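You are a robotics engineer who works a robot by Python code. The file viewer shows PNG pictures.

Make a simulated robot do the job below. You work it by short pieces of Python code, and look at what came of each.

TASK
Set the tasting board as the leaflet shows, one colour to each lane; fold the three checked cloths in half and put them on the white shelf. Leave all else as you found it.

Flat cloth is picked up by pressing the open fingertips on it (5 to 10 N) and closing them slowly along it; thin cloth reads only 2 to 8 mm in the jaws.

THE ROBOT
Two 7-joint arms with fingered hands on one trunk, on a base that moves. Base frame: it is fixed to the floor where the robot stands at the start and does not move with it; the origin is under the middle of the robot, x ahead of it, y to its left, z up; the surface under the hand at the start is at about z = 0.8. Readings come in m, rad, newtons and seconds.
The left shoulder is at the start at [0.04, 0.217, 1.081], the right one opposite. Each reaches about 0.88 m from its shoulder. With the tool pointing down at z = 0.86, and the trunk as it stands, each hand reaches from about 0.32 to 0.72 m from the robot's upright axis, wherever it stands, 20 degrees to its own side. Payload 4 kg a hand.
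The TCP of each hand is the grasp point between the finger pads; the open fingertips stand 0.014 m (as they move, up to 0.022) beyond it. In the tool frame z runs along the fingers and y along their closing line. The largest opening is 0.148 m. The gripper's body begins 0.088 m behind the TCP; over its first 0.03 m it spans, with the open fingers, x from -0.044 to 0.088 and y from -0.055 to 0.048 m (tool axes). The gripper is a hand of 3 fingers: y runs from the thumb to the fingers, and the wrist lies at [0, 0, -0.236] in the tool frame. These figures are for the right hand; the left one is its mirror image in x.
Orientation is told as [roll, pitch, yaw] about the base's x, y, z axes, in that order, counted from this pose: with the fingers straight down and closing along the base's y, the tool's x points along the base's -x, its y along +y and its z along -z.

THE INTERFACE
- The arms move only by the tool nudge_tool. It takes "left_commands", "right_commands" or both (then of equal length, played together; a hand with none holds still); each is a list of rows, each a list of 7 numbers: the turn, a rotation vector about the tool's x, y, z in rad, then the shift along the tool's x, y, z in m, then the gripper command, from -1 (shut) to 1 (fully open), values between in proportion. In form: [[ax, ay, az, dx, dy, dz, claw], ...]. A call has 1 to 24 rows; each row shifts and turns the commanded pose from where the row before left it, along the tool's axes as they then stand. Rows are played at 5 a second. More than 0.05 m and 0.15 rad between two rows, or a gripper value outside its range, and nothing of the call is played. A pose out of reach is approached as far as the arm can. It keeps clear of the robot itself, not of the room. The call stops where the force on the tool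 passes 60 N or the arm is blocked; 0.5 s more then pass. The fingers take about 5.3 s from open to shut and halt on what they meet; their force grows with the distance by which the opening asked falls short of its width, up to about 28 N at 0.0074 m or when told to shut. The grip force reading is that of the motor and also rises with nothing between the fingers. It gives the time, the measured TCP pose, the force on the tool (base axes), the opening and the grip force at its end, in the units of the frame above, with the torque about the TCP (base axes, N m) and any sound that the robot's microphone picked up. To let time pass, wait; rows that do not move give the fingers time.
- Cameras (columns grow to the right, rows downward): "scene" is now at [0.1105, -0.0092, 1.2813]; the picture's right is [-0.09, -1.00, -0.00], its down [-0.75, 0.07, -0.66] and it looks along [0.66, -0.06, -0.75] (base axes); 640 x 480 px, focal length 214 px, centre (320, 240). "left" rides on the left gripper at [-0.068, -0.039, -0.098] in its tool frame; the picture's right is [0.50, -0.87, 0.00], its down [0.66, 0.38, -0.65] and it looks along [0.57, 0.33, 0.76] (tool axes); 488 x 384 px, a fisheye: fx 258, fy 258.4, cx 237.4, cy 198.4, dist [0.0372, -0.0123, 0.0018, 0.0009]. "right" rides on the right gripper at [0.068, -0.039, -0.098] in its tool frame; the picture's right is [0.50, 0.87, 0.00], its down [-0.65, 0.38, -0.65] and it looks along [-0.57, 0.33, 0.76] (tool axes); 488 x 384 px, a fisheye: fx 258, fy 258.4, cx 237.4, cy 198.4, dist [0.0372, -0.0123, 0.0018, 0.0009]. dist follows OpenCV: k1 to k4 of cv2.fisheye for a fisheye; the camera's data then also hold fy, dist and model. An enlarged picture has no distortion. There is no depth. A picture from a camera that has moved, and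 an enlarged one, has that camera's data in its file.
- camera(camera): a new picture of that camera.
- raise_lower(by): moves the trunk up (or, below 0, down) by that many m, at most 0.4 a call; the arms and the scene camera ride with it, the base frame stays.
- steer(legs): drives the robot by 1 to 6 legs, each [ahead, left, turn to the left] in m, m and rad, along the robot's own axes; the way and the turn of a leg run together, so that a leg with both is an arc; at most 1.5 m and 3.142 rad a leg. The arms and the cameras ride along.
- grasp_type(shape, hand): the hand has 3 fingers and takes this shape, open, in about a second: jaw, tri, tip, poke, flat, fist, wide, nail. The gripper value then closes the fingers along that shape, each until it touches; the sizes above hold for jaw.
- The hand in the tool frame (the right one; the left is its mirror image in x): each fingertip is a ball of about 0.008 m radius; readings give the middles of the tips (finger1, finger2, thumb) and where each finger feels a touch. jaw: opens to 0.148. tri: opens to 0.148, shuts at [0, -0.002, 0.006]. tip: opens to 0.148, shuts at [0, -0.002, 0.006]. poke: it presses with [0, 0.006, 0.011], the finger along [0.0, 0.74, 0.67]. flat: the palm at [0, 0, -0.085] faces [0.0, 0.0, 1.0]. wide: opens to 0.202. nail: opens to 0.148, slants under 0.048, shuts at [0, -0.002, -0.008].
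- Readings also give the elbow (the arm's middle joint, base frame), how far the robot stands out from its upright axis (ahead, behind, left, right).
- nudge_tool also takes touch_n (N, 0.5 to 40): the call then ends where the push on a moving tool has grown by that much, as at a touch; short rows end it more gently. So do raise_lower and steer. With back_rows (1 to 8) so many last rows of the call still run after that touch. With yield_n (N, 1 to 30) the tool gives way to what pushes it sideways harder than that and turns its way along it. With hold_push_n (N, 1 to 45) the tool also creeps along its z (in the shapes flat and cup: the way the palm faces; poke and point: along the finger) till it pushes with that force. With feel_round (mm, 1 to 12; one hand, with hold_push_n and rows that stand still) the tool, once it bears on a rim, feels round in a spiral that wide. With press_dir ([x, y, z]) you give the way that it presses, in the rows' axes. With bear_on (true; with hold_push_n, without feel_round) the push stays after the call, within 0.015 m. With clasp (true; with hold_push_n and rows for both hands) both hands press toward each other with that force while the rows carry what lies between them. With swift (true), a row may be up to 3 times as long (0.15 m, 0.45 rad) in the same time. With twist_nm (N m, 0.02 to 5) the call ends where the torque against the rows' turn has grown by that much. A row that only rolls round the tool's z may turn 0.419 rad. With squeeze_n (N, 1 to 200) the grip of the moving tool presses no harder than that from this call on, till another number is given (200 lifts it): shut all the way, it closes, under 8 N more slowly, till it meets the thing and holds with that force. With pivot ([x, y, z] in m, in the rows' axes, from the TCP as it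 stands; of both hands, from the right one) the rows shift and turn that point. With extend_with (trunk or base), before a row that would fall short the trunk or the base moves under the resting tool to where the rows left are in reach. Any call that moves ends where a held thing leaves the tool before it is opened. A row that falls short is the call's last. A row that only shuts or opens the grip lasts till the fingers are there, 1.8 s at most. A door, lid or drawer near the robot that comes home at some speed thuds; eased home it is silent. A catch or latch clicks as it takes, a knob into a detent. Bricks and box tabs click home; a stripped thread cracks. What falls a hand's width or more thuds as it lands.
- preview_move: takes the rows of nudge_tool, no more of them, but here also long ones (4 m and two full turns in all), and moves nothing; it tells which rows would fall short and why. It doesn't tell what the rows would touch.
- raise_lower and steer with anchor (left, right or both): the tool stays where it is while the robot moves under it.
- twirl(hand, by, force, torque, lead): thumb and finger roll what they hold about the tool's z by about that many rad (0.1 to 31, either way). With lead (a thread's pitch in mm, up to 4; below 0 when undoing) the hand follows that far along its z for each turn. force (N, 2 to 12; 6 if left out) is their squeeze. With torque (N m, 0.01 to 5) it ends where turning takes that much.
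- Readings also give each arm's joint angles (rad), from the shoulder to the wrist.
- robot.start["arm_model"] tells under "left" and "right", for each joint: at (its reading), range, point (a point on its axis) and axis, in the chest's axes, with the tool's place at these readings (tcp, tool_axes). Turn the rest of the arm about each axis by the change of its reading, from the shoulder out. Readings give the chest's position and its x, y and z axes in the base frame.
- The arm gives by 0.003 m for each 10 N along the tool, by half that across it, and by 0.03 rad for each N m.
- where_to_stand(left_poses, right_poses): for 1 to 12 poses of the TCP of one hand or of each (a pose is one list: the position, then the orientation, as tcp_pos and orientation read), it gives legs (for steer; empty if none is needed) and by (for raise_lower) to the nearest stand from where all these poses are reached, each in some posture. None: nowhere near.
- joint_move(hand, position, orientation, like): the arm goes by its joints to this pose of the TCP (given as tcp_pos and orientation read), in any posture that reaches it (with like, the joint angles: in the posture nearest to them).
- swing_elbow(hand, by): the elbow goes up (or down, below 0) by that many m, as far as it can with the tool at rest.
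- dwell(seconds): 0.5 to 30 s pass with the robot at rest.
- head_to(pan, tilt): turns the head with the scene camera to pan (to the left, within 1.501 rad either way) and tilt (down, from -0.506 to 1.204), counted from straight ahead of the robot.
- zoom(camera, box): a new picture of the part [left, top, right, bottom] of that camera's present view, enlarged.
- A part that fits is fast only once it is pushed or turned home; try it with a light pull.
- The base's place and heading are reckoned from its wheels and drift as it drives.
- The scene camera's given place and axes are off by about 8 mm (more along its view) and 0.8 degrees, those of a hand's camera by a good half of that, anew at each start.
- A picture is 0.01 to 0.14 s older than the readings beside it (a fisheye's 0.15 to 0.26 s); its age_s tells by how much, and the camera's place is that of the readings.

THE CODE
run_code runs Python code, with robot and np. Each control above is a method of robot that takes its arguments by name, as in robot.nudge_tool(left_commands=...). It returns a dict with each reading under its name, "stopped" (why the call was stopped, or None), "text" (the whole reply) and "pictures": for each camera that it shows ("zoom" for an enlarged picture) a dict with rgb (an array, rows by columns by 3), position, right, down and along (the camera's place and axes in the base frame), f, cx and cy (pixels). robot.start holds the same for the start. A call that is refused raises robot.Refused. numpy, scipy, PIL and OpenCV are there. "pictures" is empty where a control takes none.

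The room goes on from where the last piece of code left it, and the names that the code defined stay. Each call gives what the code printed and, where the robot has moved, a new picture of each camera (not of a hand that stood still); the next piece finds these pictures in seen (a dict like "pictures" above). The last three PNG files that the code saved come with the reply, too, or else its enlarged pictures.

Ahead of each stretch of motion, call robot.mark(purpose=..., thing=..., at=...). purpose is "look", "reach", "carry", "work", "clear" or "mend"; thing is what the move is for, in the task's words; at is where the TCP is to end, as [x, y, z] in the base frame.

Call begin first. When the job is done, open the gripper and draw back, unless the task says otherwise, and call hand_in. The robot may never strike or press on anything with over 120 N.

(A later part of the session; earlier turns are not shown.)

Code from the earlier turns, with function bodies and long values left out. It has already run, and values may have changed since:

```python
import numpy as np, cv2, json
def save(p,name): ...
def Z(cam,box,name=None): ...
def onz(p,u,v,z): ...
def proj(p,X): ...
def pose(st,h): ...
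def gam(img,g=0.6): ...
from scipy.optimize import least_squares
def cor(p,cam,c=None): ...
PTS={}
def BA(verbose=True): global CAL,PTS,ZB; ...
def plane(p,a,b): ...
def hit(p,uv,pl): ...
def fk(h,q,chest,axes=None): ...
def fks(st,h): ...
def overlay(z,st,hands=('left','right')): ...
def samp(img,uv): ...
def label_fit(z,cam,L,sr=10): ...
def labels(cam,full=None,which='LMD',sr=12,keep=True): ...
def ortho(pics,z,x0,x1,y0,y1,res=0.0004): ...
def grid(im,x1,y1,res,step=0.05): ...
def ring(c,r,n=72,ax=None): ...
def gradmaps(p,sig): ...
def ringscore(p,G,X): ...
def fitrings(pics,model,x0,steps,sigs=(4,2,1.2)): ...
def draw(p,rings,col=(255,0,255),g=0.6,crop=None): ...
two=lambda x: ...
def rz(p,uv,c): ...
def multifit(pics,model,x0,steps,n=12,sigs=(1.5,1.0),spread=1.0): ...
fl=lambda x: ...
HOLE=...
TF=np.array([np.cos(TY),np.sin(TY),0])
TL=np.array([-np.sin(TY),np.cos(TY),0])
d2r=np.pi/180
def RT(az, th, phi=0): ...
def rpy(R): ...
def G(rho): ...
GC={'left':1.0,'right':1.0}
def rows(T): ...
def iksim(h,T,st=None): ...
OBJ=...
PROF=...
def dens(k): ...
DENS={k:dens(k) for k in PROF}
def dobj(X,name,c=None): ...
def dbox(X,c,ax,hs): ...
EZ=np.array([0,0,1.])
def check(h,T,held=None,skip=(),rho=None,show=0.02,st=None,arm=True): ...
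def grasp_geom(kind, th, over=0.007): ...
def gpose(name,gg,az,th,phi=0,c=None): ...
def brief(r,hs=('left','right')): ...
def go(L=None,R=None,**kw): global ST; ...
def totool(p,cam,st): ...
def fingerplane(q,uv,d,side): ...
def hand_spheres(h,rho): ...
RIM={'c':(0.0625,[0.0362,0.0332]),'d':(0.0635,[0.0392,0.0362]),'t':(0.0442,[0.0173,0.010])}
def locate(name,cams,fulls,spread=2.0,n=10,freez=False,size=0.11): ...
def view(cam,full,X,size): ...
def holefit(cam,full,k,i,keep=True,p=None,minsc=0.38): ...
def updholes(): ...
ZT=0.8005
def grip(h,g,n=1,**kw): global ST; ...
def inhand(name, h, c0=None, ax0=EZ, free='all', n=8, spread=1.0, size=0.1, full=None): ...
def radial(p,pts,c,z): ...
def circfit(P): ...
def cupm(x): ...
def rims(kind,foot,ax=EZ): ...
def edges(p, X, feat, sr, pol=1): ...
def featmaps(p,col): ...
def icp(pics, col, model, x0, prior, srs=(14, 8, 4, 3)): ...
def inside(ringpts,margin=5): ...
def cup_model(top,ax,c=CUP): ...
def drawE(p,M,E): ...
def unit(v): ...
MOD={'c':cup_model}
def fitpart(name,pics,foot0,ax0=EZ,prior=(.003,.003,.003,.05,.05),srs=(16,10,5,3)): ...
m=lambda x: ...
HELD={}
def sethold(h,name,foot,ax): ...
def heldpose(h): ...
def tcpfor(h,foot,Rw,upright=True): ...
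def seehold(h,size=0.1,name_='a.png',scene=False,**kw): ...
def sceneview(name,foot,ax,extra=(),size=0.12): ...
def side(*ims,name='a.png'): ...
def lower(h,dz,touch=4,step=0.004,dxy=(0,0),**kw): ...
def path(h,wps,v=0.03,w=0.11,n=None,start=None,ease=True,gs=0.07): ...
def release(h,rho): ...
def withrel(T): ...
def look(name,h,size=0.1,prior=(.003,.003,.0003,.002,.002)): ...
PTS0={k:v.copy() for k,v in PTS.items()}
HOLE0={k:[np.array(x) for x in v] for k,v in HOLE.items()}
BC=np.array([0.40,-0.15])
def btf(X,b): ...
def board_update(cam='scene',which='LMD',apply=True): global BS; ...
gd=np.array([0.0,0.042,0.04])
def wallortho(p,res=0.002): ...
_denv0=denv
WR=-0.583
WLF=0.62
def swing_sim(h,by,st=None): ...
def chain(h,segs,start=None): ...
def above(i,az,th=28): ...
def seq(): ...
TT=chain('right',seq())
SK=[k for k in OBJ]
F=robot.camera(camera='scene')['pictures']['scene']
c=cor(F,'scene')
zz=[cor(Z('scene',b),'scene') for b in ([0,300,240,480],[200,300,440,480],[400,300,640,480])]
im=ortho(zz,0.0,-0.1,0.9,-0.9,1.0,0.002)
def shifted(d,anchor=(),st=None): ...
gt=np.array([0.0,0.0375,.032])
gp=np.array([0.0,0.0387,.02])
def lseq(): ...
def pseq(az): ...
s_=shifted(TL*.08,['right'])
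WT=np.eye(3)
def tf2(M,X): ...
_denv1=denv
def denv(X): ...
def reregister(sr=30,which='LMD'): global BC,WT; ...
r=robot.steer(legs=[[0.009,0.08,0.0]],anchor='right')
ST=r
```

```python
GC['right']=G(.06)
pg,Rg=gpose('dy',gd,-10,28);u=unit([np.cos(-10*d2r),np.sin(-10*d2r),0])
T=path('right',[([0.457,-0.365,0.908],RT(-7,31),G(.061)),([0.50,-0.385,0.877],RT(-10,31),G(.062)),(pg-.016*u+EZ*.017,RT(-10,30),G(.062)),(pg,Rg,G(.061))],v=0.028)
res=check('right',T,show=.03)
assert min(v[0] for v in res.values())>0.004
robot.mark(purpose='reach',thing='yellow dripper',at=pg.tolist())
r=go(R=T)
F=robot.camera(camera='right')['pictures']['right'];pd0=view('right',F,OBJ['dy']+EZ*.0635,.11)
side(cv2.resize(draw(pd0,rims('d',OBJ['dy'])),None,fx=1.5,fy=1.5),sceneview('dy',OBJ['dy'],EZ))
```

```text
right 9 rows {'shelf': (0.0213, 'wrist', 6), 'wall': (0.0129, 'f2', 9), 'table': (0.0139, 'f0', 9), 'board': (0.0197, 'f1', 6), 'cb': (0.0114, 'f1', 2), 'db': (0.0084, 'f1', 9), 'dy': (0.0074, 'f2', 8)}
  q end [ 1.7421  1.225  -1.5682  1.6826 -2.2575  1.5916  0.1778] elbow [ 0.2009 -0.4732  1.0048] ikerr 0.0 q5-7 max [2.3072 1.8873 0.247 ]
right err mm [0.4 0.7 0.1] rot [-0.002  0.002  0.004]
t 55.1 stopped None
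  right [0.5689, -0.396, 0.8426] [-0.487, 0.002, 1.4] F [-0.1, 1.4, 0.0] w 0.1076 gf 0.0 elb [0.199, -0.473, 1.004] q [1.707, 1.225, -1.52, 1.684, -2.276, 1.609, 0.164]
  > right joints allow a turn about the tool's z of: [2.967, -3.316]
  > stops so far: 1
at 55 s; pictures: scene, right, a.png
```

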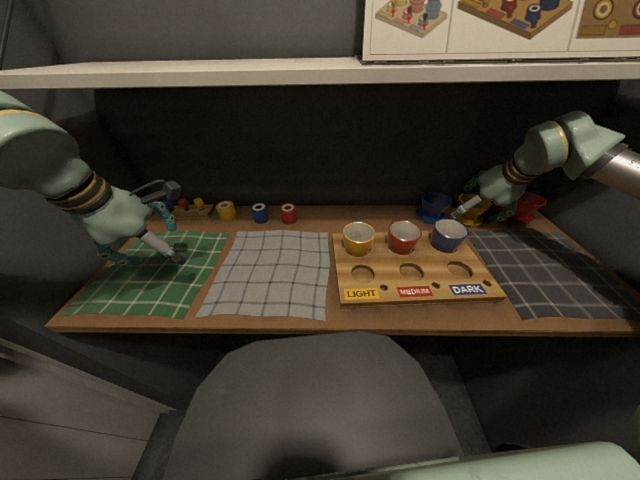

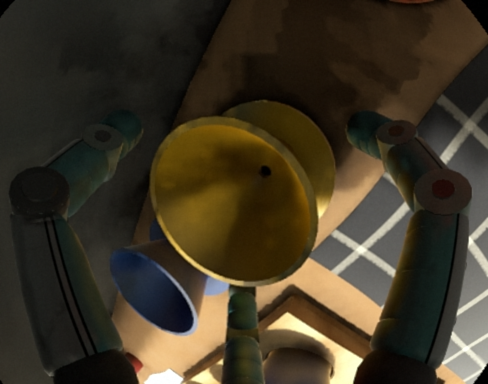

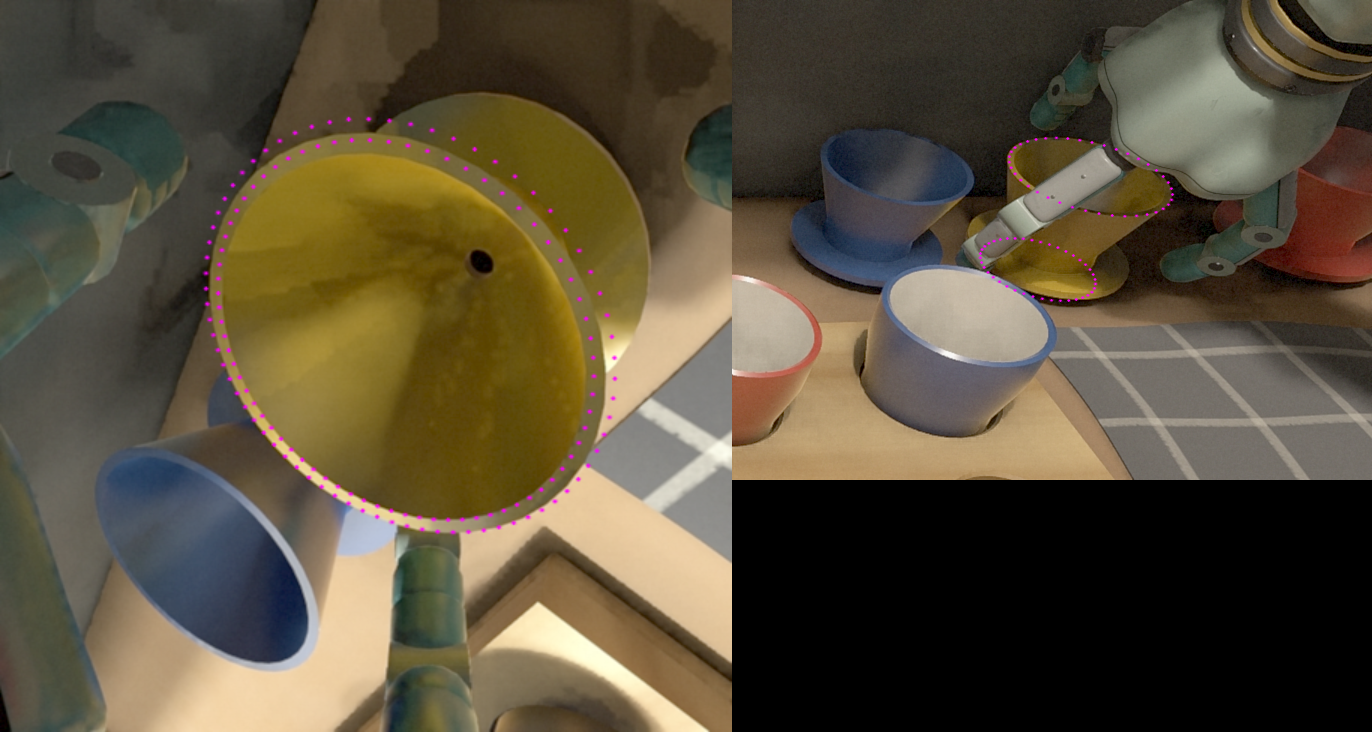

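```python
Fs=robot.camera(camera='scene')['pictures']['scene'];ps=view('scene',Fs,OBJ['dy']+EZ*.04,.12)
outer=np.array([(212,280),(240,185),(300,142),(370,134),(450,156),(540,225),(595,320),(606,390),(575,480),(480,531),(380,522),(280,450),(225,360)])/1.5
inner=np.array([(223,285),(260,190),(345,154),(440,172),(530,240),(580,335),(585,390),(550,475),(460,519),(370,505),(280,432)])/1.5
flg=np.array([(400,112),(470,93),(550,110),(620,175),(650,260),(635,335)])/1.5
for z in (0.860,0.862,0.864): print(z,circfit(np.array([onz(pd0,u,v,z) for u,v in outer])),circfit(np.array([onz(pd0,u,v,z) for u,v in inner])))
for z in (0.81,0.813): print('fl',z,circfit(np.array([onz(pd0,u,v,z) for u,v in flg])))
for z in (0.81,0.815,0.82): print('hole',z,onz(pd0,481/1.5,262/1.5,z))
DR=dict(ro=0.0385,ri=0.0360,rf=0.0412,df=0.050,dh=0.047,rh=0.0028)
def outside(ringpts,margin=6):
    def f(p,X):
        poly=proj(p,ringpts).astype(np.float32);return np.array([cv2.pointPolygonTest(poly,(float(u),float(v)),True)<-margin for u,v in proj(p,X)])
    return f
def drip_model(top,ax,c=DR):
    A=ring(top,c['ro'],ax=ax);B=ring(top,c['ri'],ax=ax)
    return [(A,'any',0,None),(B,'any',0,None),(ring(top-ax*c['df'],c['rf'],ax=ax),'any',0,outside(A)),(ring(top-ax*c['dh'],c['rh'],16,ax=ax),'lum',1,inside(B))]
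MOD['d']=drip_model
print(OBJ['dy'])
```

```text
0.86 (array([ 0.5689, -0.3922]), np.float64(0.04019064911776989), np.float64(0.00046619222637977006)) (array([ 0.569 , -0.3926]), np.float64(0.03689878209178103), np.float64(0.0004086059760463572))
0.862 (array([ 0.5684, -0.3938]), np.float64(0.039235217238074424), np.float64(0.00045510967546495267)) (array([ 0.5685, -0.3942]), np.float64(0.03602160609422798), np.float64(0.00039889239379982443))
0.864 (array([ 0.5679, -0.3954]), np.float64(0.0382797853583829), np.float64(0.0004440271245501219)) (array([ 0.568 , -0.3958]), np.float64(0.03514443009667452), np.float64(0.0003891788115532979))
fl 0.81 (array([ 0.5689, -0.3926]), np.float64(0.042456751433701756), np.float64(0.00012565147245872935))
fl 0.813 (array([ 0.5685, -0.3941]), np.float64(0.04150715443770093), np.float64(0.00012284112412150333))
hole 0.81 [ 0.5678 -0.396   0.81  ]
hole 0.815 [ 0.5671 -0.3983  0.815 ]
hole 0.82 [ 0.5664 -0.4007  0.82  ]
[ 0.5685 -0.3967  0.8005]
at 55 s; pictures: 284_zoom.png
```

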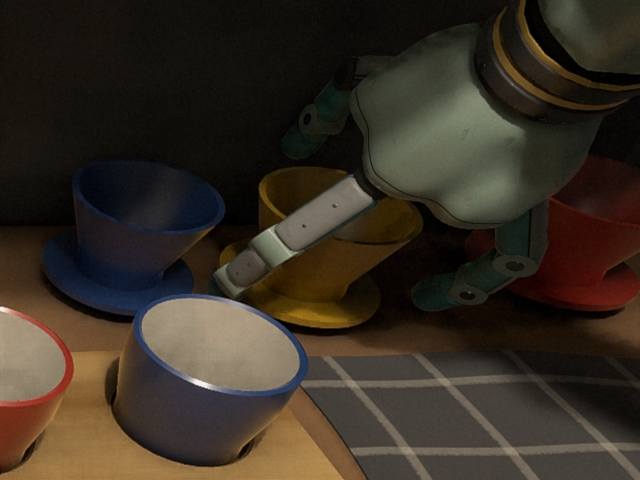

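```python
m=lambda x:drip_model(x[:3],EZ,dict(ro=x[3],ri=x[4],rf=x[5],df=x[6],dh=x[7],rh=x[8]))
x0=[0.568,-0.395,0.8635,0.0385,0.0354,0.041,0.049,0.055,0.003]
x,q,E=icp([pd0,ps],'y',m,x0,[.002,.002,.002,.001,.001,.001,.002,.002,.0005],srs=(4,3,3,2));print(x,q)
ima=drawE(pd0,m(x),E);imb=drawE(ps,m(x),E)
DR.update(ro=x[3],ri=x[4],rf=x[5],df=x[6],dh=x[7],rh=x[8]);RIM['d']=(x[2]-ZT,RIM['d'][1]);OBJ['dy']=np.array([x[0],x[1],ZT])
print('tcp-foot',pose(ST,'right')[0]-OBJ['dy'])
r=grip('right',-1.0,1,squeeze_n=6)
if r['right_gripper_force']<4: r=grip('right',-1.0,1)
sethold('right','dy',OBJ['dy'],EZ);im=seehold('right',size=.11,srs=(8,5,3,3));print(HELD['right'])
side(ima,im,imb)
```

```text
[ 0.5683 -0.3955  0.8638  0.0384  0.0353  0.041   0.0485  0.055   0.0028] 0.8382749326145552
tcp-foot [ 0.0006 -0.0005  0.0421]
t 58.0 stopped None
  right [0.569, -0.3951, 0.8426] [-0.487, 0.002, 1.4] F [-0.1, 1.4, -0.4] w 0.0659 gf 6.0 elb [0.199, -0.472, 1.004] q [1.707, 1.223, -1.518, 1.686, -2.278, 1.611, 0.168]
  > left_mean force: [-0.03, 0.16, -0.37]
  > right_mean force: [0.11, 1.36, -0.34]
  > right_touch: [[0.0243, 0.0141, 0.0051], [-0.0252, 0.0148, 0.004], [0.0004, -0.0429, -0.0006]]
  > right joints allow a turn about the tool's z of: [2.967, -3.316]
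  > stops so far: 1
  tips [[0.0283, 0.0168, 0.0057], [-0.0309, 0.0175, 0.0051], [-0.0005, -0.0477, 0.0052]] torque [-0.17, -0.02, -0.08]
dy top [ 0.5663 -0.3953  0.864 ] foot [ 0.5668 -0.3952  0.8008] axis [-0.0077 -0.0029  1.    ] inl 0.91
  moved in hand mm [-1.5  0.3  0.3] tilt [-0.008 -0.003 -0.   ]
('dy', array([0.0003, 0.0215, 0.0359]), array([ 0.0062, -0.4617, -0.887 ]))
at 58 s; pictures: scene, right, a.png
```

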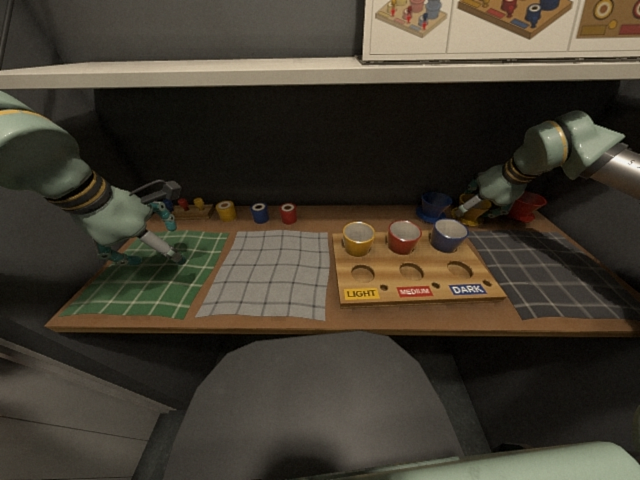

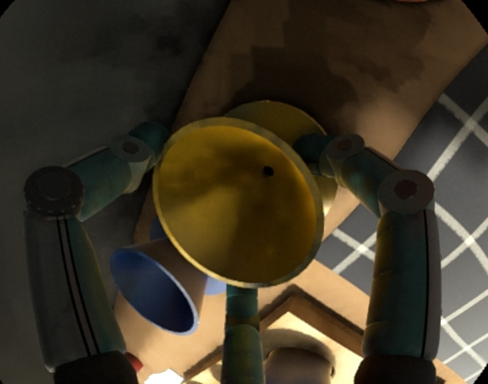

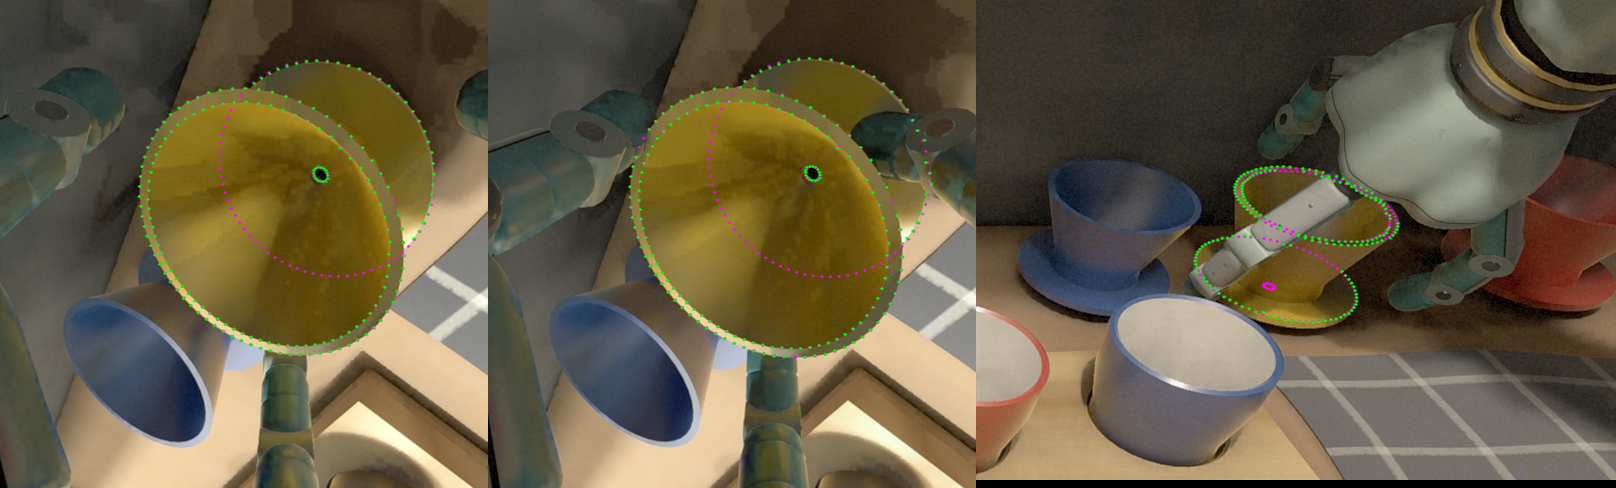

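```python
PROF['d']=[(0,.03),(.011,.03),(.0111,.0412),(.015,.0412),(.0151,.023),(.021,.023),(.0633,.0385)];DENS['d']=dens('d');PROF['c'][-1]=(.0625,.0355);DENS['c']=dens('c')
for n_,i in (('cy',0),('cr',1),('cb',2)): OBJ[n_]=np.r_[HOLE['c'][i],ZB-.0137]
ZC=ZB-.0137+.0625
tg=np.r_[HOLE['c'][0],ZC]
Rw=RT(-10,28)
T=path('right',[tcpfor('right',[0.555,-0.395,ZT+.014],Rw,False),tcpfor('right',[0.495,-0.385,ZT+.040],RT(-9,30),False),tcpfor('right',[0.455,-0.345,ZC+.012],RT(-6,28),False),tcpfor('right',[0.455,-0.26,ZC+.015],RT(-3,28),False),tcpfor('right',[0.463,-0.11,ZC+.014],RT(0,28),False),tcpfor('right',tg+EZ*.007,RT(0,28))],v=0.03)
res=check('right',T,held=HELD['right'],rho=0.04,show=.03)
assert min(v[0] for k,v in res.items() if k!='table')>0.003
robot.mark(purpose='carry',thing='yellow dripper',at=tcpfor('right',tg-EZ*.011,RT(0,28))[0].tolist())
r=go(R=T)
im=seehold('right',size=.11,srs=(20,12,6,3,3));f,a=heldpose('right');print('foot - cup mm',(f-tg)*1000,HELD['right'])
side(im,sceneview('dy',f,a,[ring(tg,.0345,60)]))
```

```text
right 18 rows {'shelf': (0.0158, 'wrist', 3), 'table': (0.0, 'held', 0), 'cy': (0.007, 'held', 18), 'cb': (0.0142, 'held', 8), 'cr': (0.0134, 'held', 15), 'db': (0.0165, 'held', 0)}
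  q end [ 1.8958  0.6087 -1.4088  2.1798 -2.3577  2.1123  0.8297] elbow [ 0.3494 -0.3241  1.0834] ikerr 0.0 q5-7 max [2.3577 2.1123 0.8297]
right err mm [0.9 0.5 0.4] rot [ 0.002 -0.007 -0.004]
t 62.8 stopped None
  right [0.4732, -0.0496, 0.921] [-0.487, 0.004, 1.567] F [0.1, 1.1, -1.4] w 0.0644 gf 5.9 elb [0.344, -0.325, 1.092] q [1.916, 0.614, -1.436, 2.192, -2.344, 2.077, 0.862]
  > right_touch: [[0.0247, 0.0155, 0.0035], [-0.0244, 0.0167, 0.0053], [-0.0007, -0.0428, -0.0049]]
  > right joints allow a turn about the tool's z of: [2.618, -4.189]
  > stops so far: 1
dy top [ 0.4675 -0.0496  0.9424] foot [ 0.4724 -0.05    0.8793] axis [-0.0787  0.0071  0.9969] inl 0.83
  moved in hand mm [1.4 0.1 0.1] tilt [-0.072  0.009 -0.003]
foot - cup mm [2.666  0.7306 7.5072] ('dy', array([0.0003, 0.0202, 0.0365]), array([-0.0028, -0.3969, -0.9178]))
at 63 s; pictures: scene, right, a.png
```

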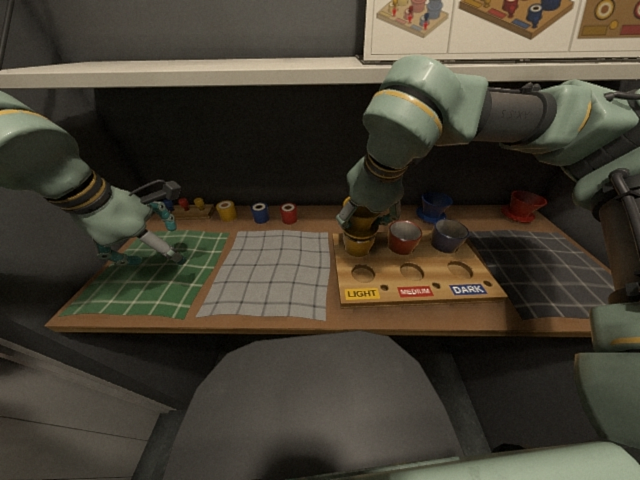

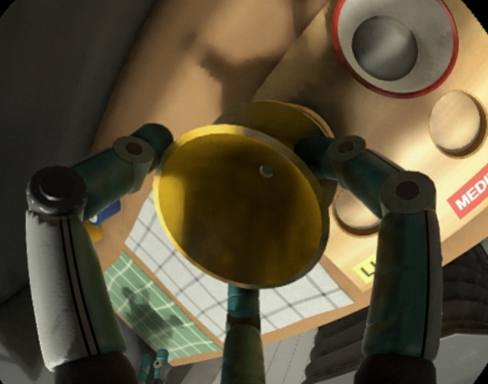

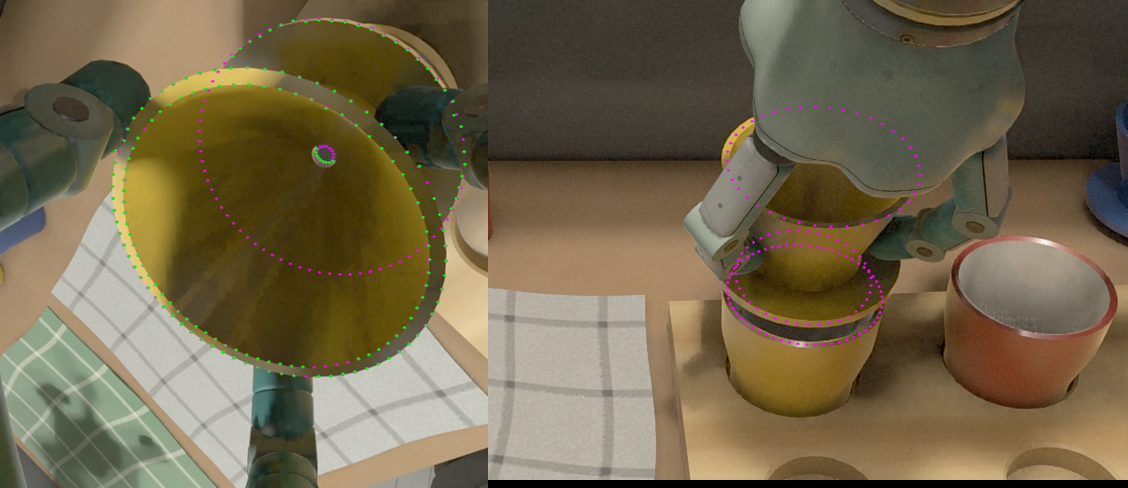

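```python
def insert(h,tg,depth,pre=0.002,n1=3,touch=3,step=0.004,upright=True,Rw=None):
    p,R=pose(ST,h);p1,R1=tcpfor(h,tg+EZ*pre,R if Rw is None else Rw,upright)
    T=path(h,[(p1,R1)],n=n1,ease=False);n=int(np.ceil((depth+pre)/step))
    T+=[(p1-EZ*(depth+pre)*(i+1)/n,R1,GC[h]) for i in range(n)]
    check(h,T,held=HELD[h],rho=0.035,show=-1)
    r=go(**{'L' if h=='left' else 'R':T},touch_n=touch)
    global RES
    RES=np.zeros(3) if r['stopped'] else T[-1][0]-pose(r,h)[0]
    return r
r=insert('right',tg,0.0125,pre=0.003)
im=seehold('right',size=.11,srs=(12,6,3,3));f,a=heldpose('right');print('foot - cup mm',(f-tg)*1000,HELD['right'])
side(im,sceneview('dy',f,a,[ring(tg,.0345,60)]))
```

```text
right 7 rows {'shelf': (0.0264, 'elbow', 0)}
  q end [ 1.8677  0.6173 -1.4386  2.1496 -2.3048  2.0609  0.8344] elbow [ 0.352  -0.3257  1.0747] ikerr 0.0 q5-7 max [2.3396 2.0777 0.8601]
right err mm [-0.1 -0.3  1.6] rot [-0.001  0.005 -0.   ]
t 65.0 stopped stopped in row 7 (right hand): the force on the tool changed by as much as was asked; the commanded pose now lies on the row's line, as far along as the tool got
  right [0.4737, -0.0509, 0.9024] [-0.403, -0.002, 1.567] F [0.4, 0.9, -1.0] w 0.0641 gf 6.0 elb [0.348, -0.326, 1.079] q [1.873, 0.616, -1.442, 2.147, -2.3, 2.061, 0.831]
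  > right_touch: [[0.024, 0.0155, 0.0044], [-0.0251, 0.0157, 0.004], [0.0, -0.0418, -0.0058]]
  > right joints allow a turn about the tool's z of: [2.618, -4.014]
  > stops so far: 1
  > stopped in row 7 (right hand): the force on the tool changed by as much as was asked; the commanded pose now lies on the row's line, as far along as the tool got
dy top [ 0.47   -0.0516  0.9252] foot [ 0.4701 -0.0516  0.862 ] axis [-0.0009 -0.0002  1.    ] inl 0.89
  moved in hand mm [ 0.6 -0.6  1.1] tilt [-0.006 -0.001  0.   ]
foot - cup mm [ 0.2777 -0.8654 -9.8231] ('dy', array([0.0008, 0.0192, 0.0358]), array([-0.0018, -0.3914, -0.9202]))
at 65 s; pictures: scene, right, a.png
```

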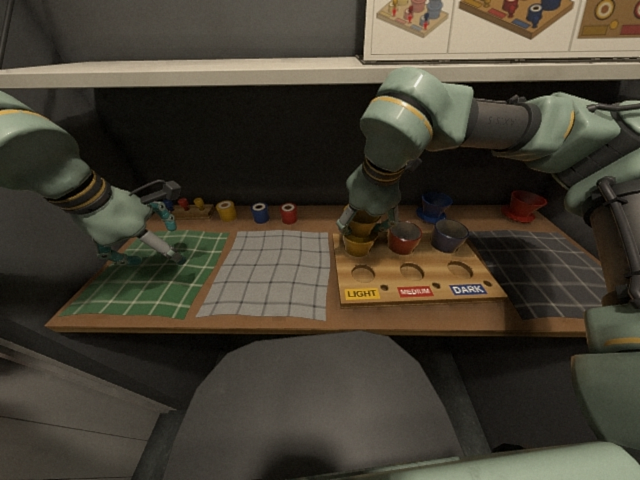

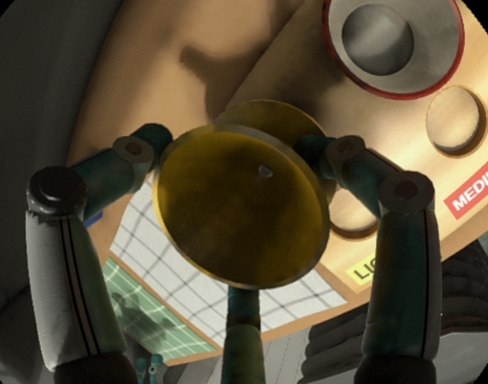

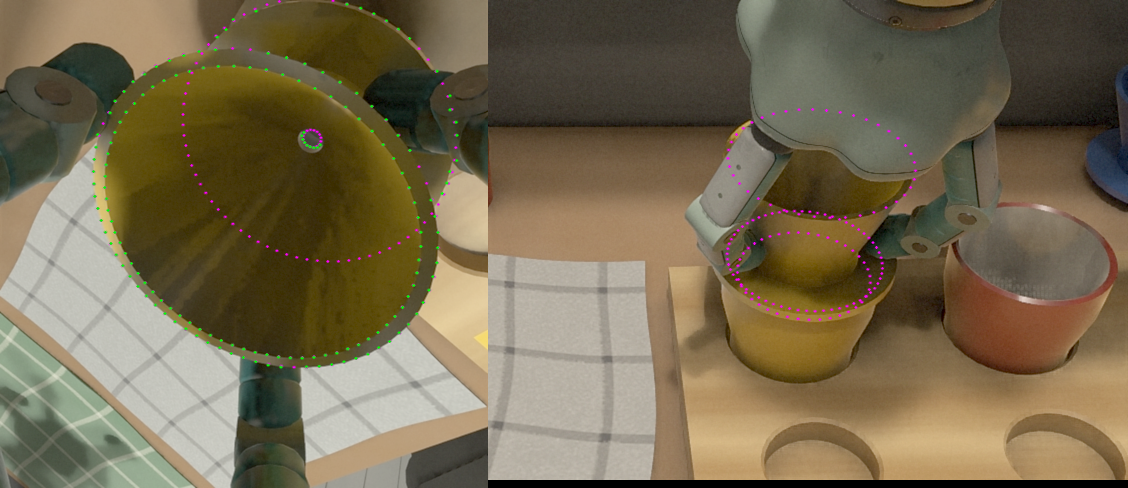

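```python
OBJ['dy']=np.r_[HOLE['c'][0],ZC-.010]
p,R=pose(ST,'right')
az=-28;pg,Rg=gpose('dr',gd,az,28);u=np.array([np.cos(az*d2r),np.sin(az*d2r),0])
T=path('right',[(p+[0,0,.003],R,G(.056)),(p+[-0.008,0,.017],RT(0,29),G(.06)),([0.425,-0.07,0.925],RT(-3,31)),([0.42,-0.16,0.922],RT(-6,31)),([0.44,-0.37,0.912],RT(-15,31)),(pg-.075*u+EZ*.033,RT(az,31),G(.062)),(pg-.016*u+EZ*.017,RT(az,30),G(.062)),(pg,Rg,G(.06))],v=0.04,start=release('right',.05))
res=check('right',T,show=.035);res=check('right',T[3:],show=.01,arm=False)
```

```text
right 22 rows {'shelf': (0.0175, 'wrist', 18), 'wall': (0.0037, 'f2', 22), 'table': (0.0141, 'f0', 22), 'rwall': (0.0176, 'cam', 22), 'cy': (0.0103, 'f0', 0), 'cb': (0.0142, 'f1', 13), 'cr': (0.0198, 'f0', 3), 'dy': (0.003, 'f0', 0), 'dr': (0.0076, 'f2', 21)}
  q end [ 1.7687  1.2526 -1.6135  1.2816 -2.2502  1.551   0.0759] elbow [ 0.1922 -0.4763  1.0065] ikerr 0.0 q5-7 max [2.3922 2.1574 0.9999]
right 19 rows {'shelf': (0.0175, 'wrist', 15), 'wall': (0.0037, 'f2', 19), 'dy': (0.0067, 'f0', 0), 'dr': (0.0076, 'f2', 18)}
at 65 s; pictures: none, as the robot has not moved
```

```python
robot.mark(purpose='clear',thing='yellow dripper',at=[0.425,-0.07,0.925])
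r=grip('right',G(.052));HELD.pop('right');p,R=pose(ST,'right')
T=path('right',[(p+[0,0,.003],R,G(.057)),(p+[-0.008,0,.018],RT(0,29),G(.06)),([0.425,-0.07,0.926],RT(-3,31)),([0.42,-0.16,0.923],RT(-6,31)),([0.44,-0.37,0.914],RT(-15,31)),(pg-.075*u+EZ*.033,RT(az,31),G(.06)),(pg-.014*u+EZ*.017,RT(az,30),G(.059)),(pg,Rg,G(.056))],v=0.04)
res=check('right',T,show=.02)
robot.mark(purpose='reach',thing='red dripper',at=pg.tolist())
r=go(R=T)
def look(name,h,size=0.11,prior=(.003,.003,.0003,.002,.002),srs=(20,12,6,3,3)):
    F=robot.camera(camera=h)['pictures'][h];p=view(h,F,OBJ[name]+EZ*RIM[name[0]][0],size)
    f,a,im=fitpart(name,[p],OBJ[name],prior=prior,srs=srs);print('  off mm',np.round((f-OBJ[name])*1000,1),'tcp-foot',pose(ST,h)[0]-f);return f,im[0]
f,im=look('dr','right');side(im,sceneview('dy',OBJ['dy'],EZ))
```

```text
t 66.2 stopped None
  right [0.4736, -0.0507, 0.903] [-0.405, -0.002, 1.567] F [0.2, 0.5, -0.2] w 0.0878 gf 0.0 elb [0.348, -0.326, 1.079] q [1.873, 0.616, -1.44, 2.147, -2.3, 2.061, 0.831]
  > left_mean force: [0.02, 0.22, -0.4]
  > right_mean force: [0.3, 0.95, -0.56]
  > right joints allow a turn about the tool's z of: [2.618, -4.014]
  > stops so far: 1
  tips [[0.0457, 0.0256, 0.0061], [-0.0438, 0.026, 0.0062], [-0.0002, -0.0513, 0.007]] torque [-0.04, 0.03, -0.02]
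right 21 rows {'shelf': (0.0174, 'wrist', 17), 'wall': (0.007, 'f2', 21), 'table': (0.0151, 'f0', 21), 'rwall': (0.0176, 'cam', 21), 'cy': (0.0115, 'f0', 0), 'cb': (0.0155, 'f1', 12), 'cr': (0.0194, 'f0', 3), 'dy': (0.0041, 'f0', 0), 'dr': (0.0041, 'f2', 21)}
  q end [ 1.7699  1.2521 -1.6153  1.2813 -2.2495  1.5507  0.0763] elbow [ 0.1922 -0.4764  1.0066] ikerr 0.0 q5-7 max [2.3933 2.1584 0.9933]
right err mm [ 0.3  0.2 -0.1] rot [-0.006  0.003  0.002]
t 72.0 stopped None
  right [0.5653, -0.5501, 0.8424] [-0.489, 0.007, 1.084] F [0.2, 0.8, -0.2] w 0.0958 gf 0.1 elb [0.19, -0.476, 1.008] q [1.759, 1.25, -1.595, 1.285, -2.269, 1.562, 0.073]
  > right joints allow a turn about the tool's z of: [2.967, -3.142]
  > stops so far: 1
dr top [ 0.565  -0.5461  0.8635] foot [ 0.565  -0.546   0.8002] axis [-0.0004 -0.0016  1.    ] inl 0.87
  off mm [ 0.   4.4 -0.3] tcp-foot [ 0.0003 -0.0041  0.0422]
at 72 s; pictures: scene, right, a.png
```

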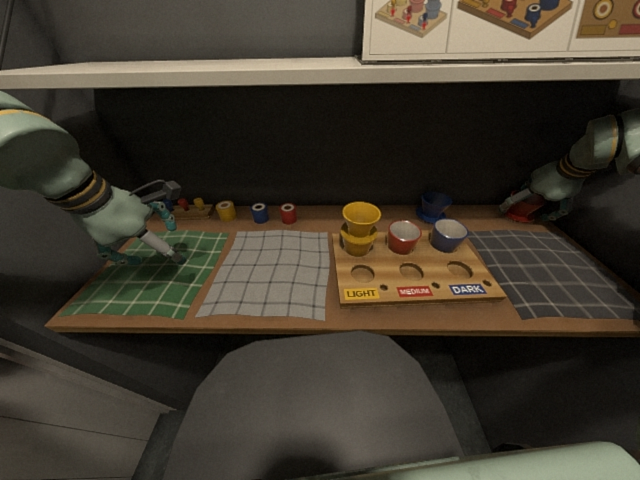

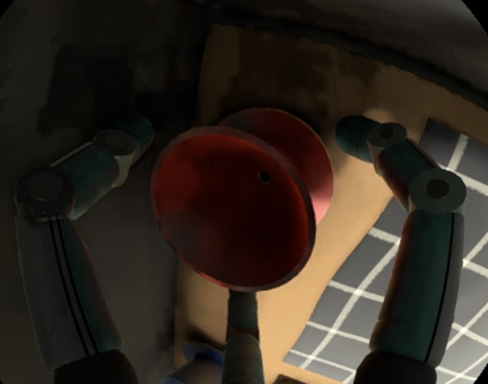

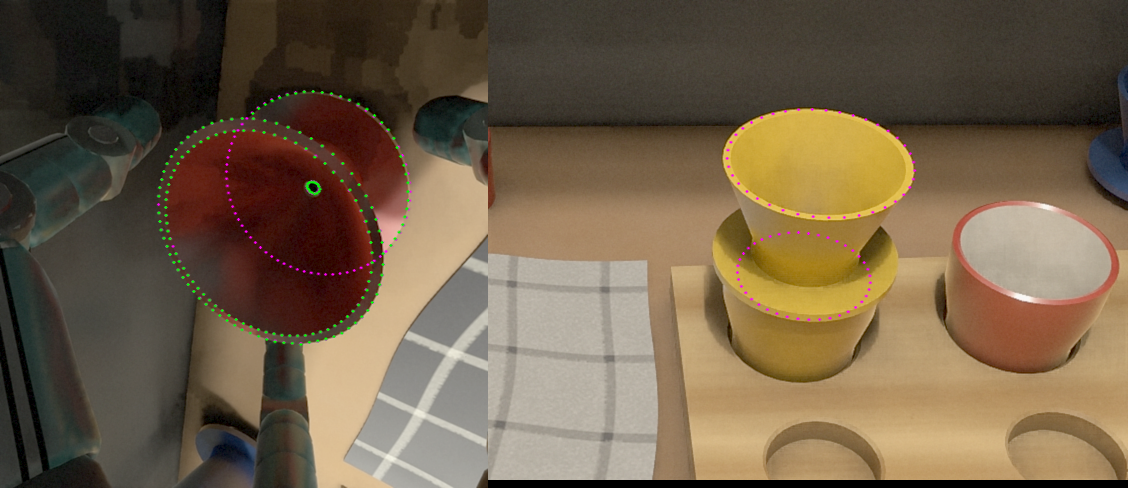

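```python
OBJ['dr']=f
def closeon(h,shift,squeeze,g1=None):
    global ST
    p,R=pose(ST,h);d=R.T@np.array(shift,float)
    rw=([[0,0,0,*map(float,d),GC[h] if g1 is None else g1]] if np.linalg.norm(d)>.0008 else [])+[[0,0,0,0,0,0,-1.0]]
    r=robot.nudge_tool(**{h+'_commands':rw},squeeze_n=squeeze);ST=r;GC[h]=-1.0;brief(r,[h]);print('  tips',r[h+'_fingertips']);return r
r=closeon('right',[0,0.0036,0],6,G(.053))
sethold('right','dr',f,EZ);im0=seehold('right',size=.11,srs=(10,5,3,3));print(HELD['right'])
tg=np.r_[HOLE['c'][1],ZC]
T=path('right',[tcpfor('right',[0.552,-0.535,ZT+.014],RT(-27,28),False),tcpfor('right',[0.49,-0.45,ZT+.032],RT(-20,30),False),tcpfor('right',[0.452,-0.35,ZC+.012],RT(-10,28),False),tcpfor('right',[0.455,-0.26,ZC+.015],RT(-5,28),False),tcpfor('right',tg+EZ*.009+[-.001,0,0],RT(-3,25),False)],v=0.03)
res=check('right',T,held=HELD['right'],rho=0.04,show=.03)
assert r['right_gripper_force']>4 and min(v[0] for k,v in res.items() if k!='table')>0.003
robot.mark(purpose='carry',thing='red dripper',at=tcpfor('right',tg-EZ*.010,RT(-3,25))[0].tolist())
r=go(R=T)
im=seehold('right',size=.11,srs=(20,12,6,3,3));f,a=heldpose('right');print('foot - cup mm',(f-tg)*1000,HELD['right'])
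side(im0,im,sceneview('dr',f,a,[ring(tg,.0345,60)]))
```

```text
t 74.1 stopped None
  right [0.5657, -0.5469, 0.8421] [-0.487, 0.007, 1.084] F [-0.1, 1.0, -0.3] w 0.0659 gf 5.4 elb [0.19, -0.476, 1.007] q [1.759, 1.25, -1.595, 1.297, -2.272, 1.566, 0.084]
  > right_touch: [[0.0241, 0.0148, 0.0052], [-0.0245, 0.0152, 0.005], [0.0008, -0.0438, -0.0011]]
  > right joints allow a turn about the tool's z of: [2.967, -3.142]
  > stops so far: 1
  tips [[0.03, 0.0169, 0.006], [-0.0305, 0.0176, 0.0051], [0.0001, -0.0478, 0.0054]]
dr top [ 0.565  -0.548   0.8631] foot [ 0.565  -0.5478  0.7998] axis [-0.0005 -0.0044  1.    ] inl 0.91
  moved in hand mm [-0.1 -1.8 -0.4] tilt [-0.    -0.004 -0.   ]
('dr', array([0.0008, 0.02  , 0.0373]), array([ 0.0111, -0.4694, -0.8829]))
right 18 rows {'shelf': (0.0186, 'wrist', 4), 'wall': (0.0186, 'f2', 0), 'table': (-0.0008, 'held', 0), 'rwall': (0.0217, 'cam', 0), 'cb': (0.0127, 'held', 15), 'cr': (0.0074, 'held', 18), 'dy': (0.0188, 'f1', 18)}
  q end [ 1.9433  0.906  -1.4441  2.2098 -2.2592  2.0652  0.6515] elbow [ 0.2818 -0.4088  1.0717] ikerr 0.0 q5-7 max [2.356  2.0652 0.6515]
right err mm [ 0.2 -0.5  1.8] rot [ 0.002 -0.004 -0.001]
t 78.9 stopped None
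  right [0.4643, -0.1556, 0.9248] [-0.44, -0.002, 1.517] F [0.2, 1.1, -1.5] w 0.0652 gf 5.7 elb [0.279, -0.409, 1.073] q [1.93, 0.909, -1.426, 2.217, -2.276, 2.077, 0.648]
  > right_touch: [[0.0244, 0.0148, 0.0051], [-0.0248, 0.016, 0.0047], [0.0002, -0.0429, -0.0013]]
  > right joints allow a turn about the tool's z of: [2.793, -3.84]
  > stops so far: 1
dr top [ 0.4631 -0.1572  0.9456] foot [ 0.4607 -0.1551  0.8824] axis [ 0.037  -0.0335  0.9988] inl 0.88
  moved in hand mm [-1.3  1.1 -0.1] tilt [-0.011 -0.018  0.   ]
foot - cup mm [-1.9775  0.683  10.6205] ('dr', array([-0.0003,  0.0213,  0.0368]), array([ 0.0294, -0.4605, -0.8872]))
at 79 s; pictures: scene, right, a.png
```

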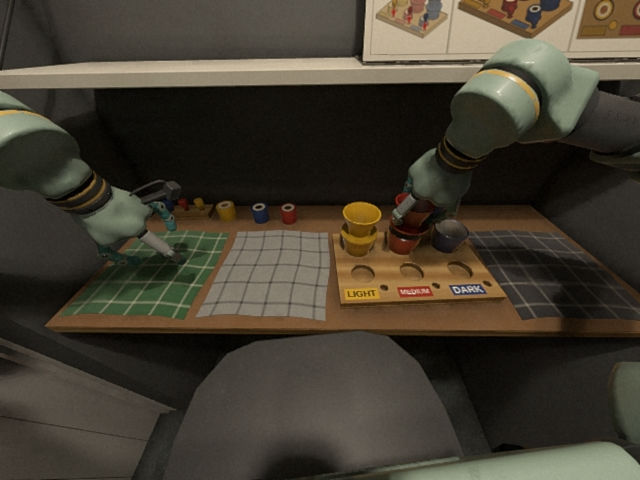

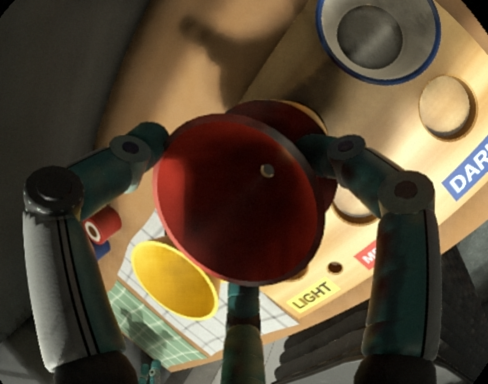

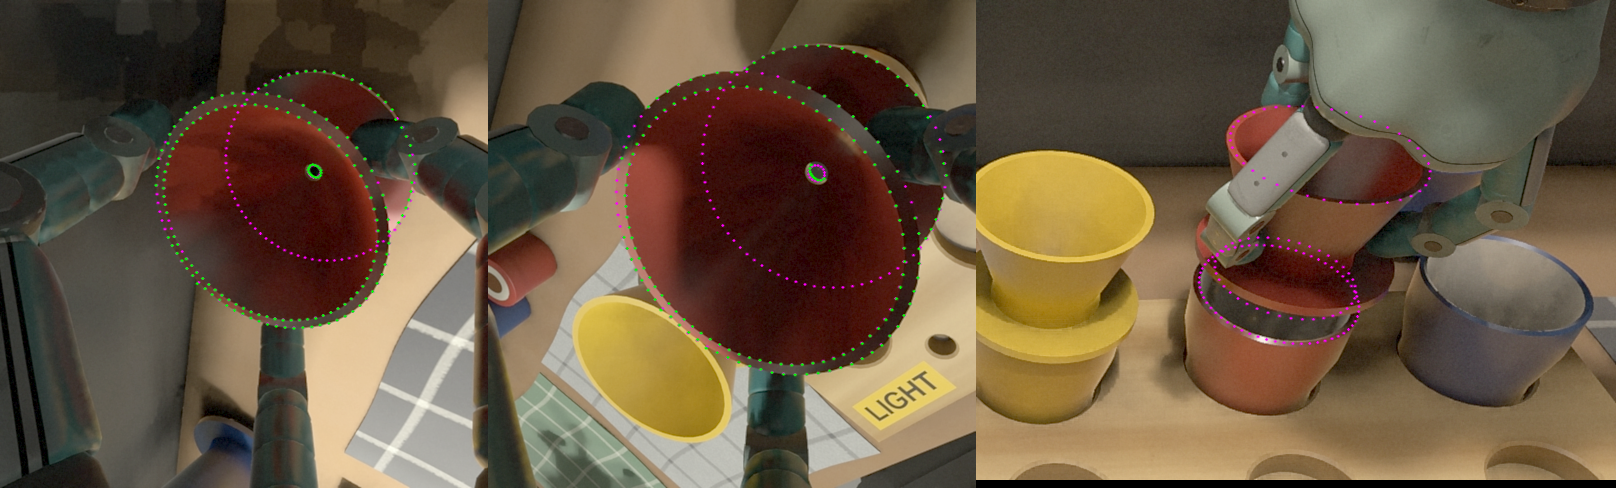

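```python
r=insert('right',tg,0.0115,pre=0.003)
im=seehold('right',size=.11,srs=(12,6,3,3));f,a=heldpose('right');print('foot - cup mm',(f-tg)*1000,HELD['right'])
side(im,sceneview('dr',f,a,[ring(tg,.0345,60)]))
OBJ['dr']=np.r_[HOLE['c'][1],ZC-.010]
p,R=pose(ST,'right')
az=-5;pg,Rg=gpose('db',gd,az,28);u=np.array([np.cos(az*d2r),np.sin(az*d2r),0])
def Tb(p,R): return path('right',[(p+[0,0,.003],R,G(.056)),(p+[-0.008,0,.017],RT(-3,31),G(.058)),([0.42,-0.175,0.926],RT(-3,32)),([0.425,-0.27,0.922],RT(-4,32)),([0.47,-0.345,0.905],RT(-5,33)),([0.535,-0.335,0.875],RT(az,32),G(.06)),(pg-.014*u+EZ*.018,RT(az,30),G(.06)),(pg,Rg,G(.057))],v=0.035,start=release('right',.052))
T=Tb(p,R);res=check('right',T,show=.03);res=check('right',T[3:],show=.01,arm=False)
```

```text
right 7 rows {'shelf': (0.031, 'wrist', 0)}
  q end [ 1.8942  0.9063 -1.459   2.2801 -2.3537  2.061   0.7057] elbow [ 0.2863 -0.4086  1.0615] ikerr 0.0 q5-7 max [2.3537 2.0804 0.7057]
right err mm [-0.3  0.6  0.9] rot [-0.001 -0.003  0.001]
t 80.7 stopped None
  right [0.4644, -0.1543, 0.9037] [-0.482, 0.03, 1.517] F [0.1, 1.3, 0.2] w 0.0652 gf 5.9 elb [0.281, -0.409, 1.067] q [1.913, 0.908, -1.48, 2.286, -2.346, 2.042, 0.721]
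  > right_touch: [[0.0234, 0.0143, 0.0047], [-0.0248, 0.0152, 0.0051], [0.0011, -0.0429, -0.0012]]
  > right joints allow a turn about the tool's z of: [2.793, -4.014]
  > stops so far: 1
dr top [ 0.4623 -0.1547  0.9243] foot [ 0.4626 -0.1551  0.861 ] axis [-0.0042  0.0059  1.    ] inl 0.93
  moved in hand mm [ 0.   0.2 -0.2] tilt [-0.001  0.005 -0.   ]
foot - cup mm [ -0.1489   0.6912 -10.7848] ('dr', array([-0.0004,  0.0214,  0.037 ]), array([ 0.0243, -0.4594, -0.8879]))
right 16 rows {'shelf': (0.019, 'wrist', 12), 'wall': (0.0052, 'f2', 16), 'table': (0.0148, 'f0', 16), 'board': (0.0228, 'f1', 12), 'cy': (0.0203, 'f1', 2), 'cb': (-0.0064, 'f1', 11), 'cr': (0.0109, 'f1', 0), 'db': (0.0051, 'f2', 16), 'dy': (0.013, 'f1', 2), 'dr': (0.002, 'f2', 0)}
  q end [ 1.7279  1.0678 -1.5597  1.7625 -2.298   1.6206  0.3201] elbow [ 0.2511 -0.4446  1.0112] ikerr 0.0 q5-7 max [2.3414 2.0658 0.7667]
right 13 rows {'shelf': (0.019, 'wrist', 9), 'wall': (0.0052, 'f2', 13), 'cb': (-0.0064, 'f1', 8), 'db': (0.0051, 'f2', 13), 'dr': (0.0092, 'f2', 0)}
at 81 s; pictures: scene, right, a.png
```

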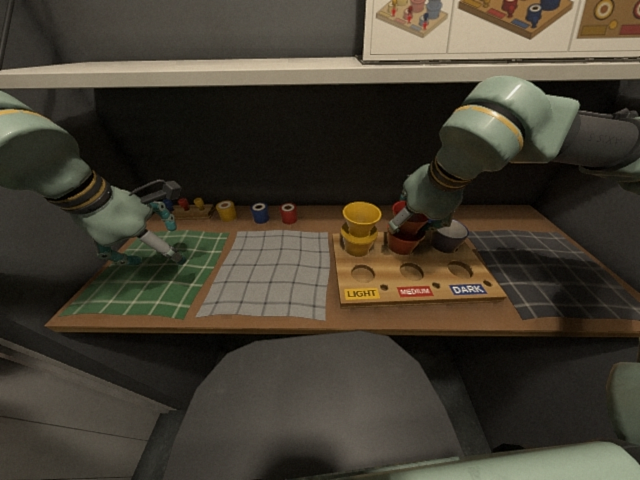

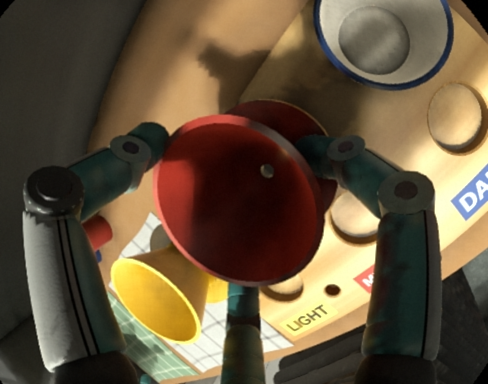

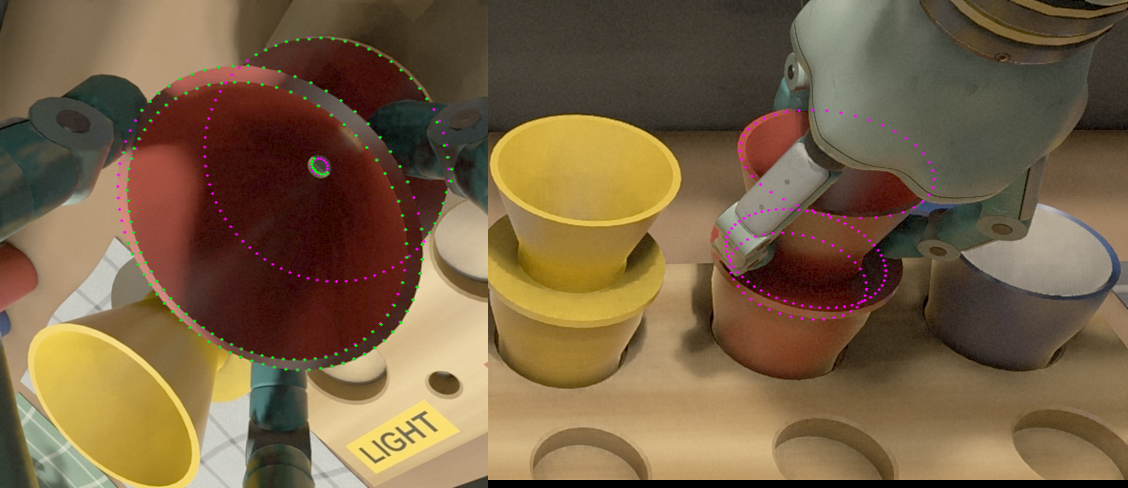

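```python
az=0;pg,Rg=gpose('db',gd,az,28);pg=pg+[0,0.001,0];u=np.array([np.cos(az*d2r),np.sin(az*d2r),0])
def Tb(p,R,st=None): return path('right',[(p+[0,0,.003],R,G(.056)),(p+[-0.008,0,.018],RT(-3,31),G(.058)),([0.42,-0.175,0.927],RT(-3,32)),([0.425,-0.27,0.924],RT(-3,32)),([0.465,-0.355,0.912],RT(0,33)),([0.525,-0.36,0.878],RT(az,32),G(.06)),(pg+[-.032,-.02,.021],RT(az,31)),(pg-.012*u+EZ*.018,RT(az,30),G(.06)),(pg,Rg,G(.056))],v=0.033,start=st)
res=check('right',Tb(p,R,release('right',.052))[3:],show=.02)
assert min(v[0] for k,v in res.items())>0.0035
robot.mark(purpose='clear',thing='red dripper',at=[0.42,-0.175,0.927])
r=grip('right',G(.052));HELD.pop('right');p,R=pose(ST,'right')
T=Tb(p,R)
robot.mark(purpose='reach',thing='blue dripper',at=pg.tolist())
r=go(R=T)
f,im=look('db','right');side(im,sceneview('dr',OBJ['dr'],EZ))
```

```text
right 15 rows {'shelf': (0.0186, 'wrist', 9), 'wall': (0.0064, 'f2', 14), 'table': (0.0151, 'f0', 15), 'cb': (0.0042, 'f1', 9), 'db': (0.0041, 'f2', 15), 'dy': (0.0152, 'f1', 0), 'dr': (0.0094, 'f2', 0)}
  q end [ 1.731   1.0816 -1.5639  1.7512 -2.2416  1.5749  0.2298] elbow [ 0.2468 -0.4473  1.011 ] ikerr 0.0 q5-7 max [2.3388 2.0655 0.7641]
t 82.0 stopped None
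  right [0.4644, -0.154, 0.9022] [-0.482, 0.03, 1.517] F [0.8, 1.2, -0.2] w 0.0889 gf 0.0 elb [0.282, -0.409, 1.067] q [1.911, 0.908, -1.482, 2.286, -2.347, 2.042, 0.723]
  > left_mean force: [0.13, 0.18, -0.15]
  > right_mean force: [0.59, 1.07, 0.27]
  > right joints allow a turn about the tool's z of: [2.793, -4.014]
  > stops so far: 1
  tips [[0.0452, 0.0264, 0.0062], [-0.0456, 0.0275, 0.0066], [-0.0004, -0.052, 0.006]] torque [-0.13, 0.14, -0.08]
right err mm [-0.9 -0.4 -0.3] rot [0.005 0.002 0.003]
t 86.1 stopped None
  right [0.5898, -0.2989, 0.8422] [-0.487, -0.005, 1.574] F [0.1, 1.3, -0.1] w 0.0954 gf 0.1 elb [0.243, -0.448, 1.012] q [1.719, 1.086, -1.546, 1.754, -2.244, 1.578, 0.223]
  > right joints allow a turn about the tool's z of: [3.142, -3.316]
  > stops so far: 1
db top [ 0.591  -0.2988  0.8634] foot [ 0.5908 -0.2988  0.8001] axis [0.0021 0.0005 1.    ] inl 0.93
  off mm [ 0.1  0.6 -0.4] tcp-foot [-0.001  -0.0001  0.0421]
at 86 s; pictures: scene, right, a.png
```

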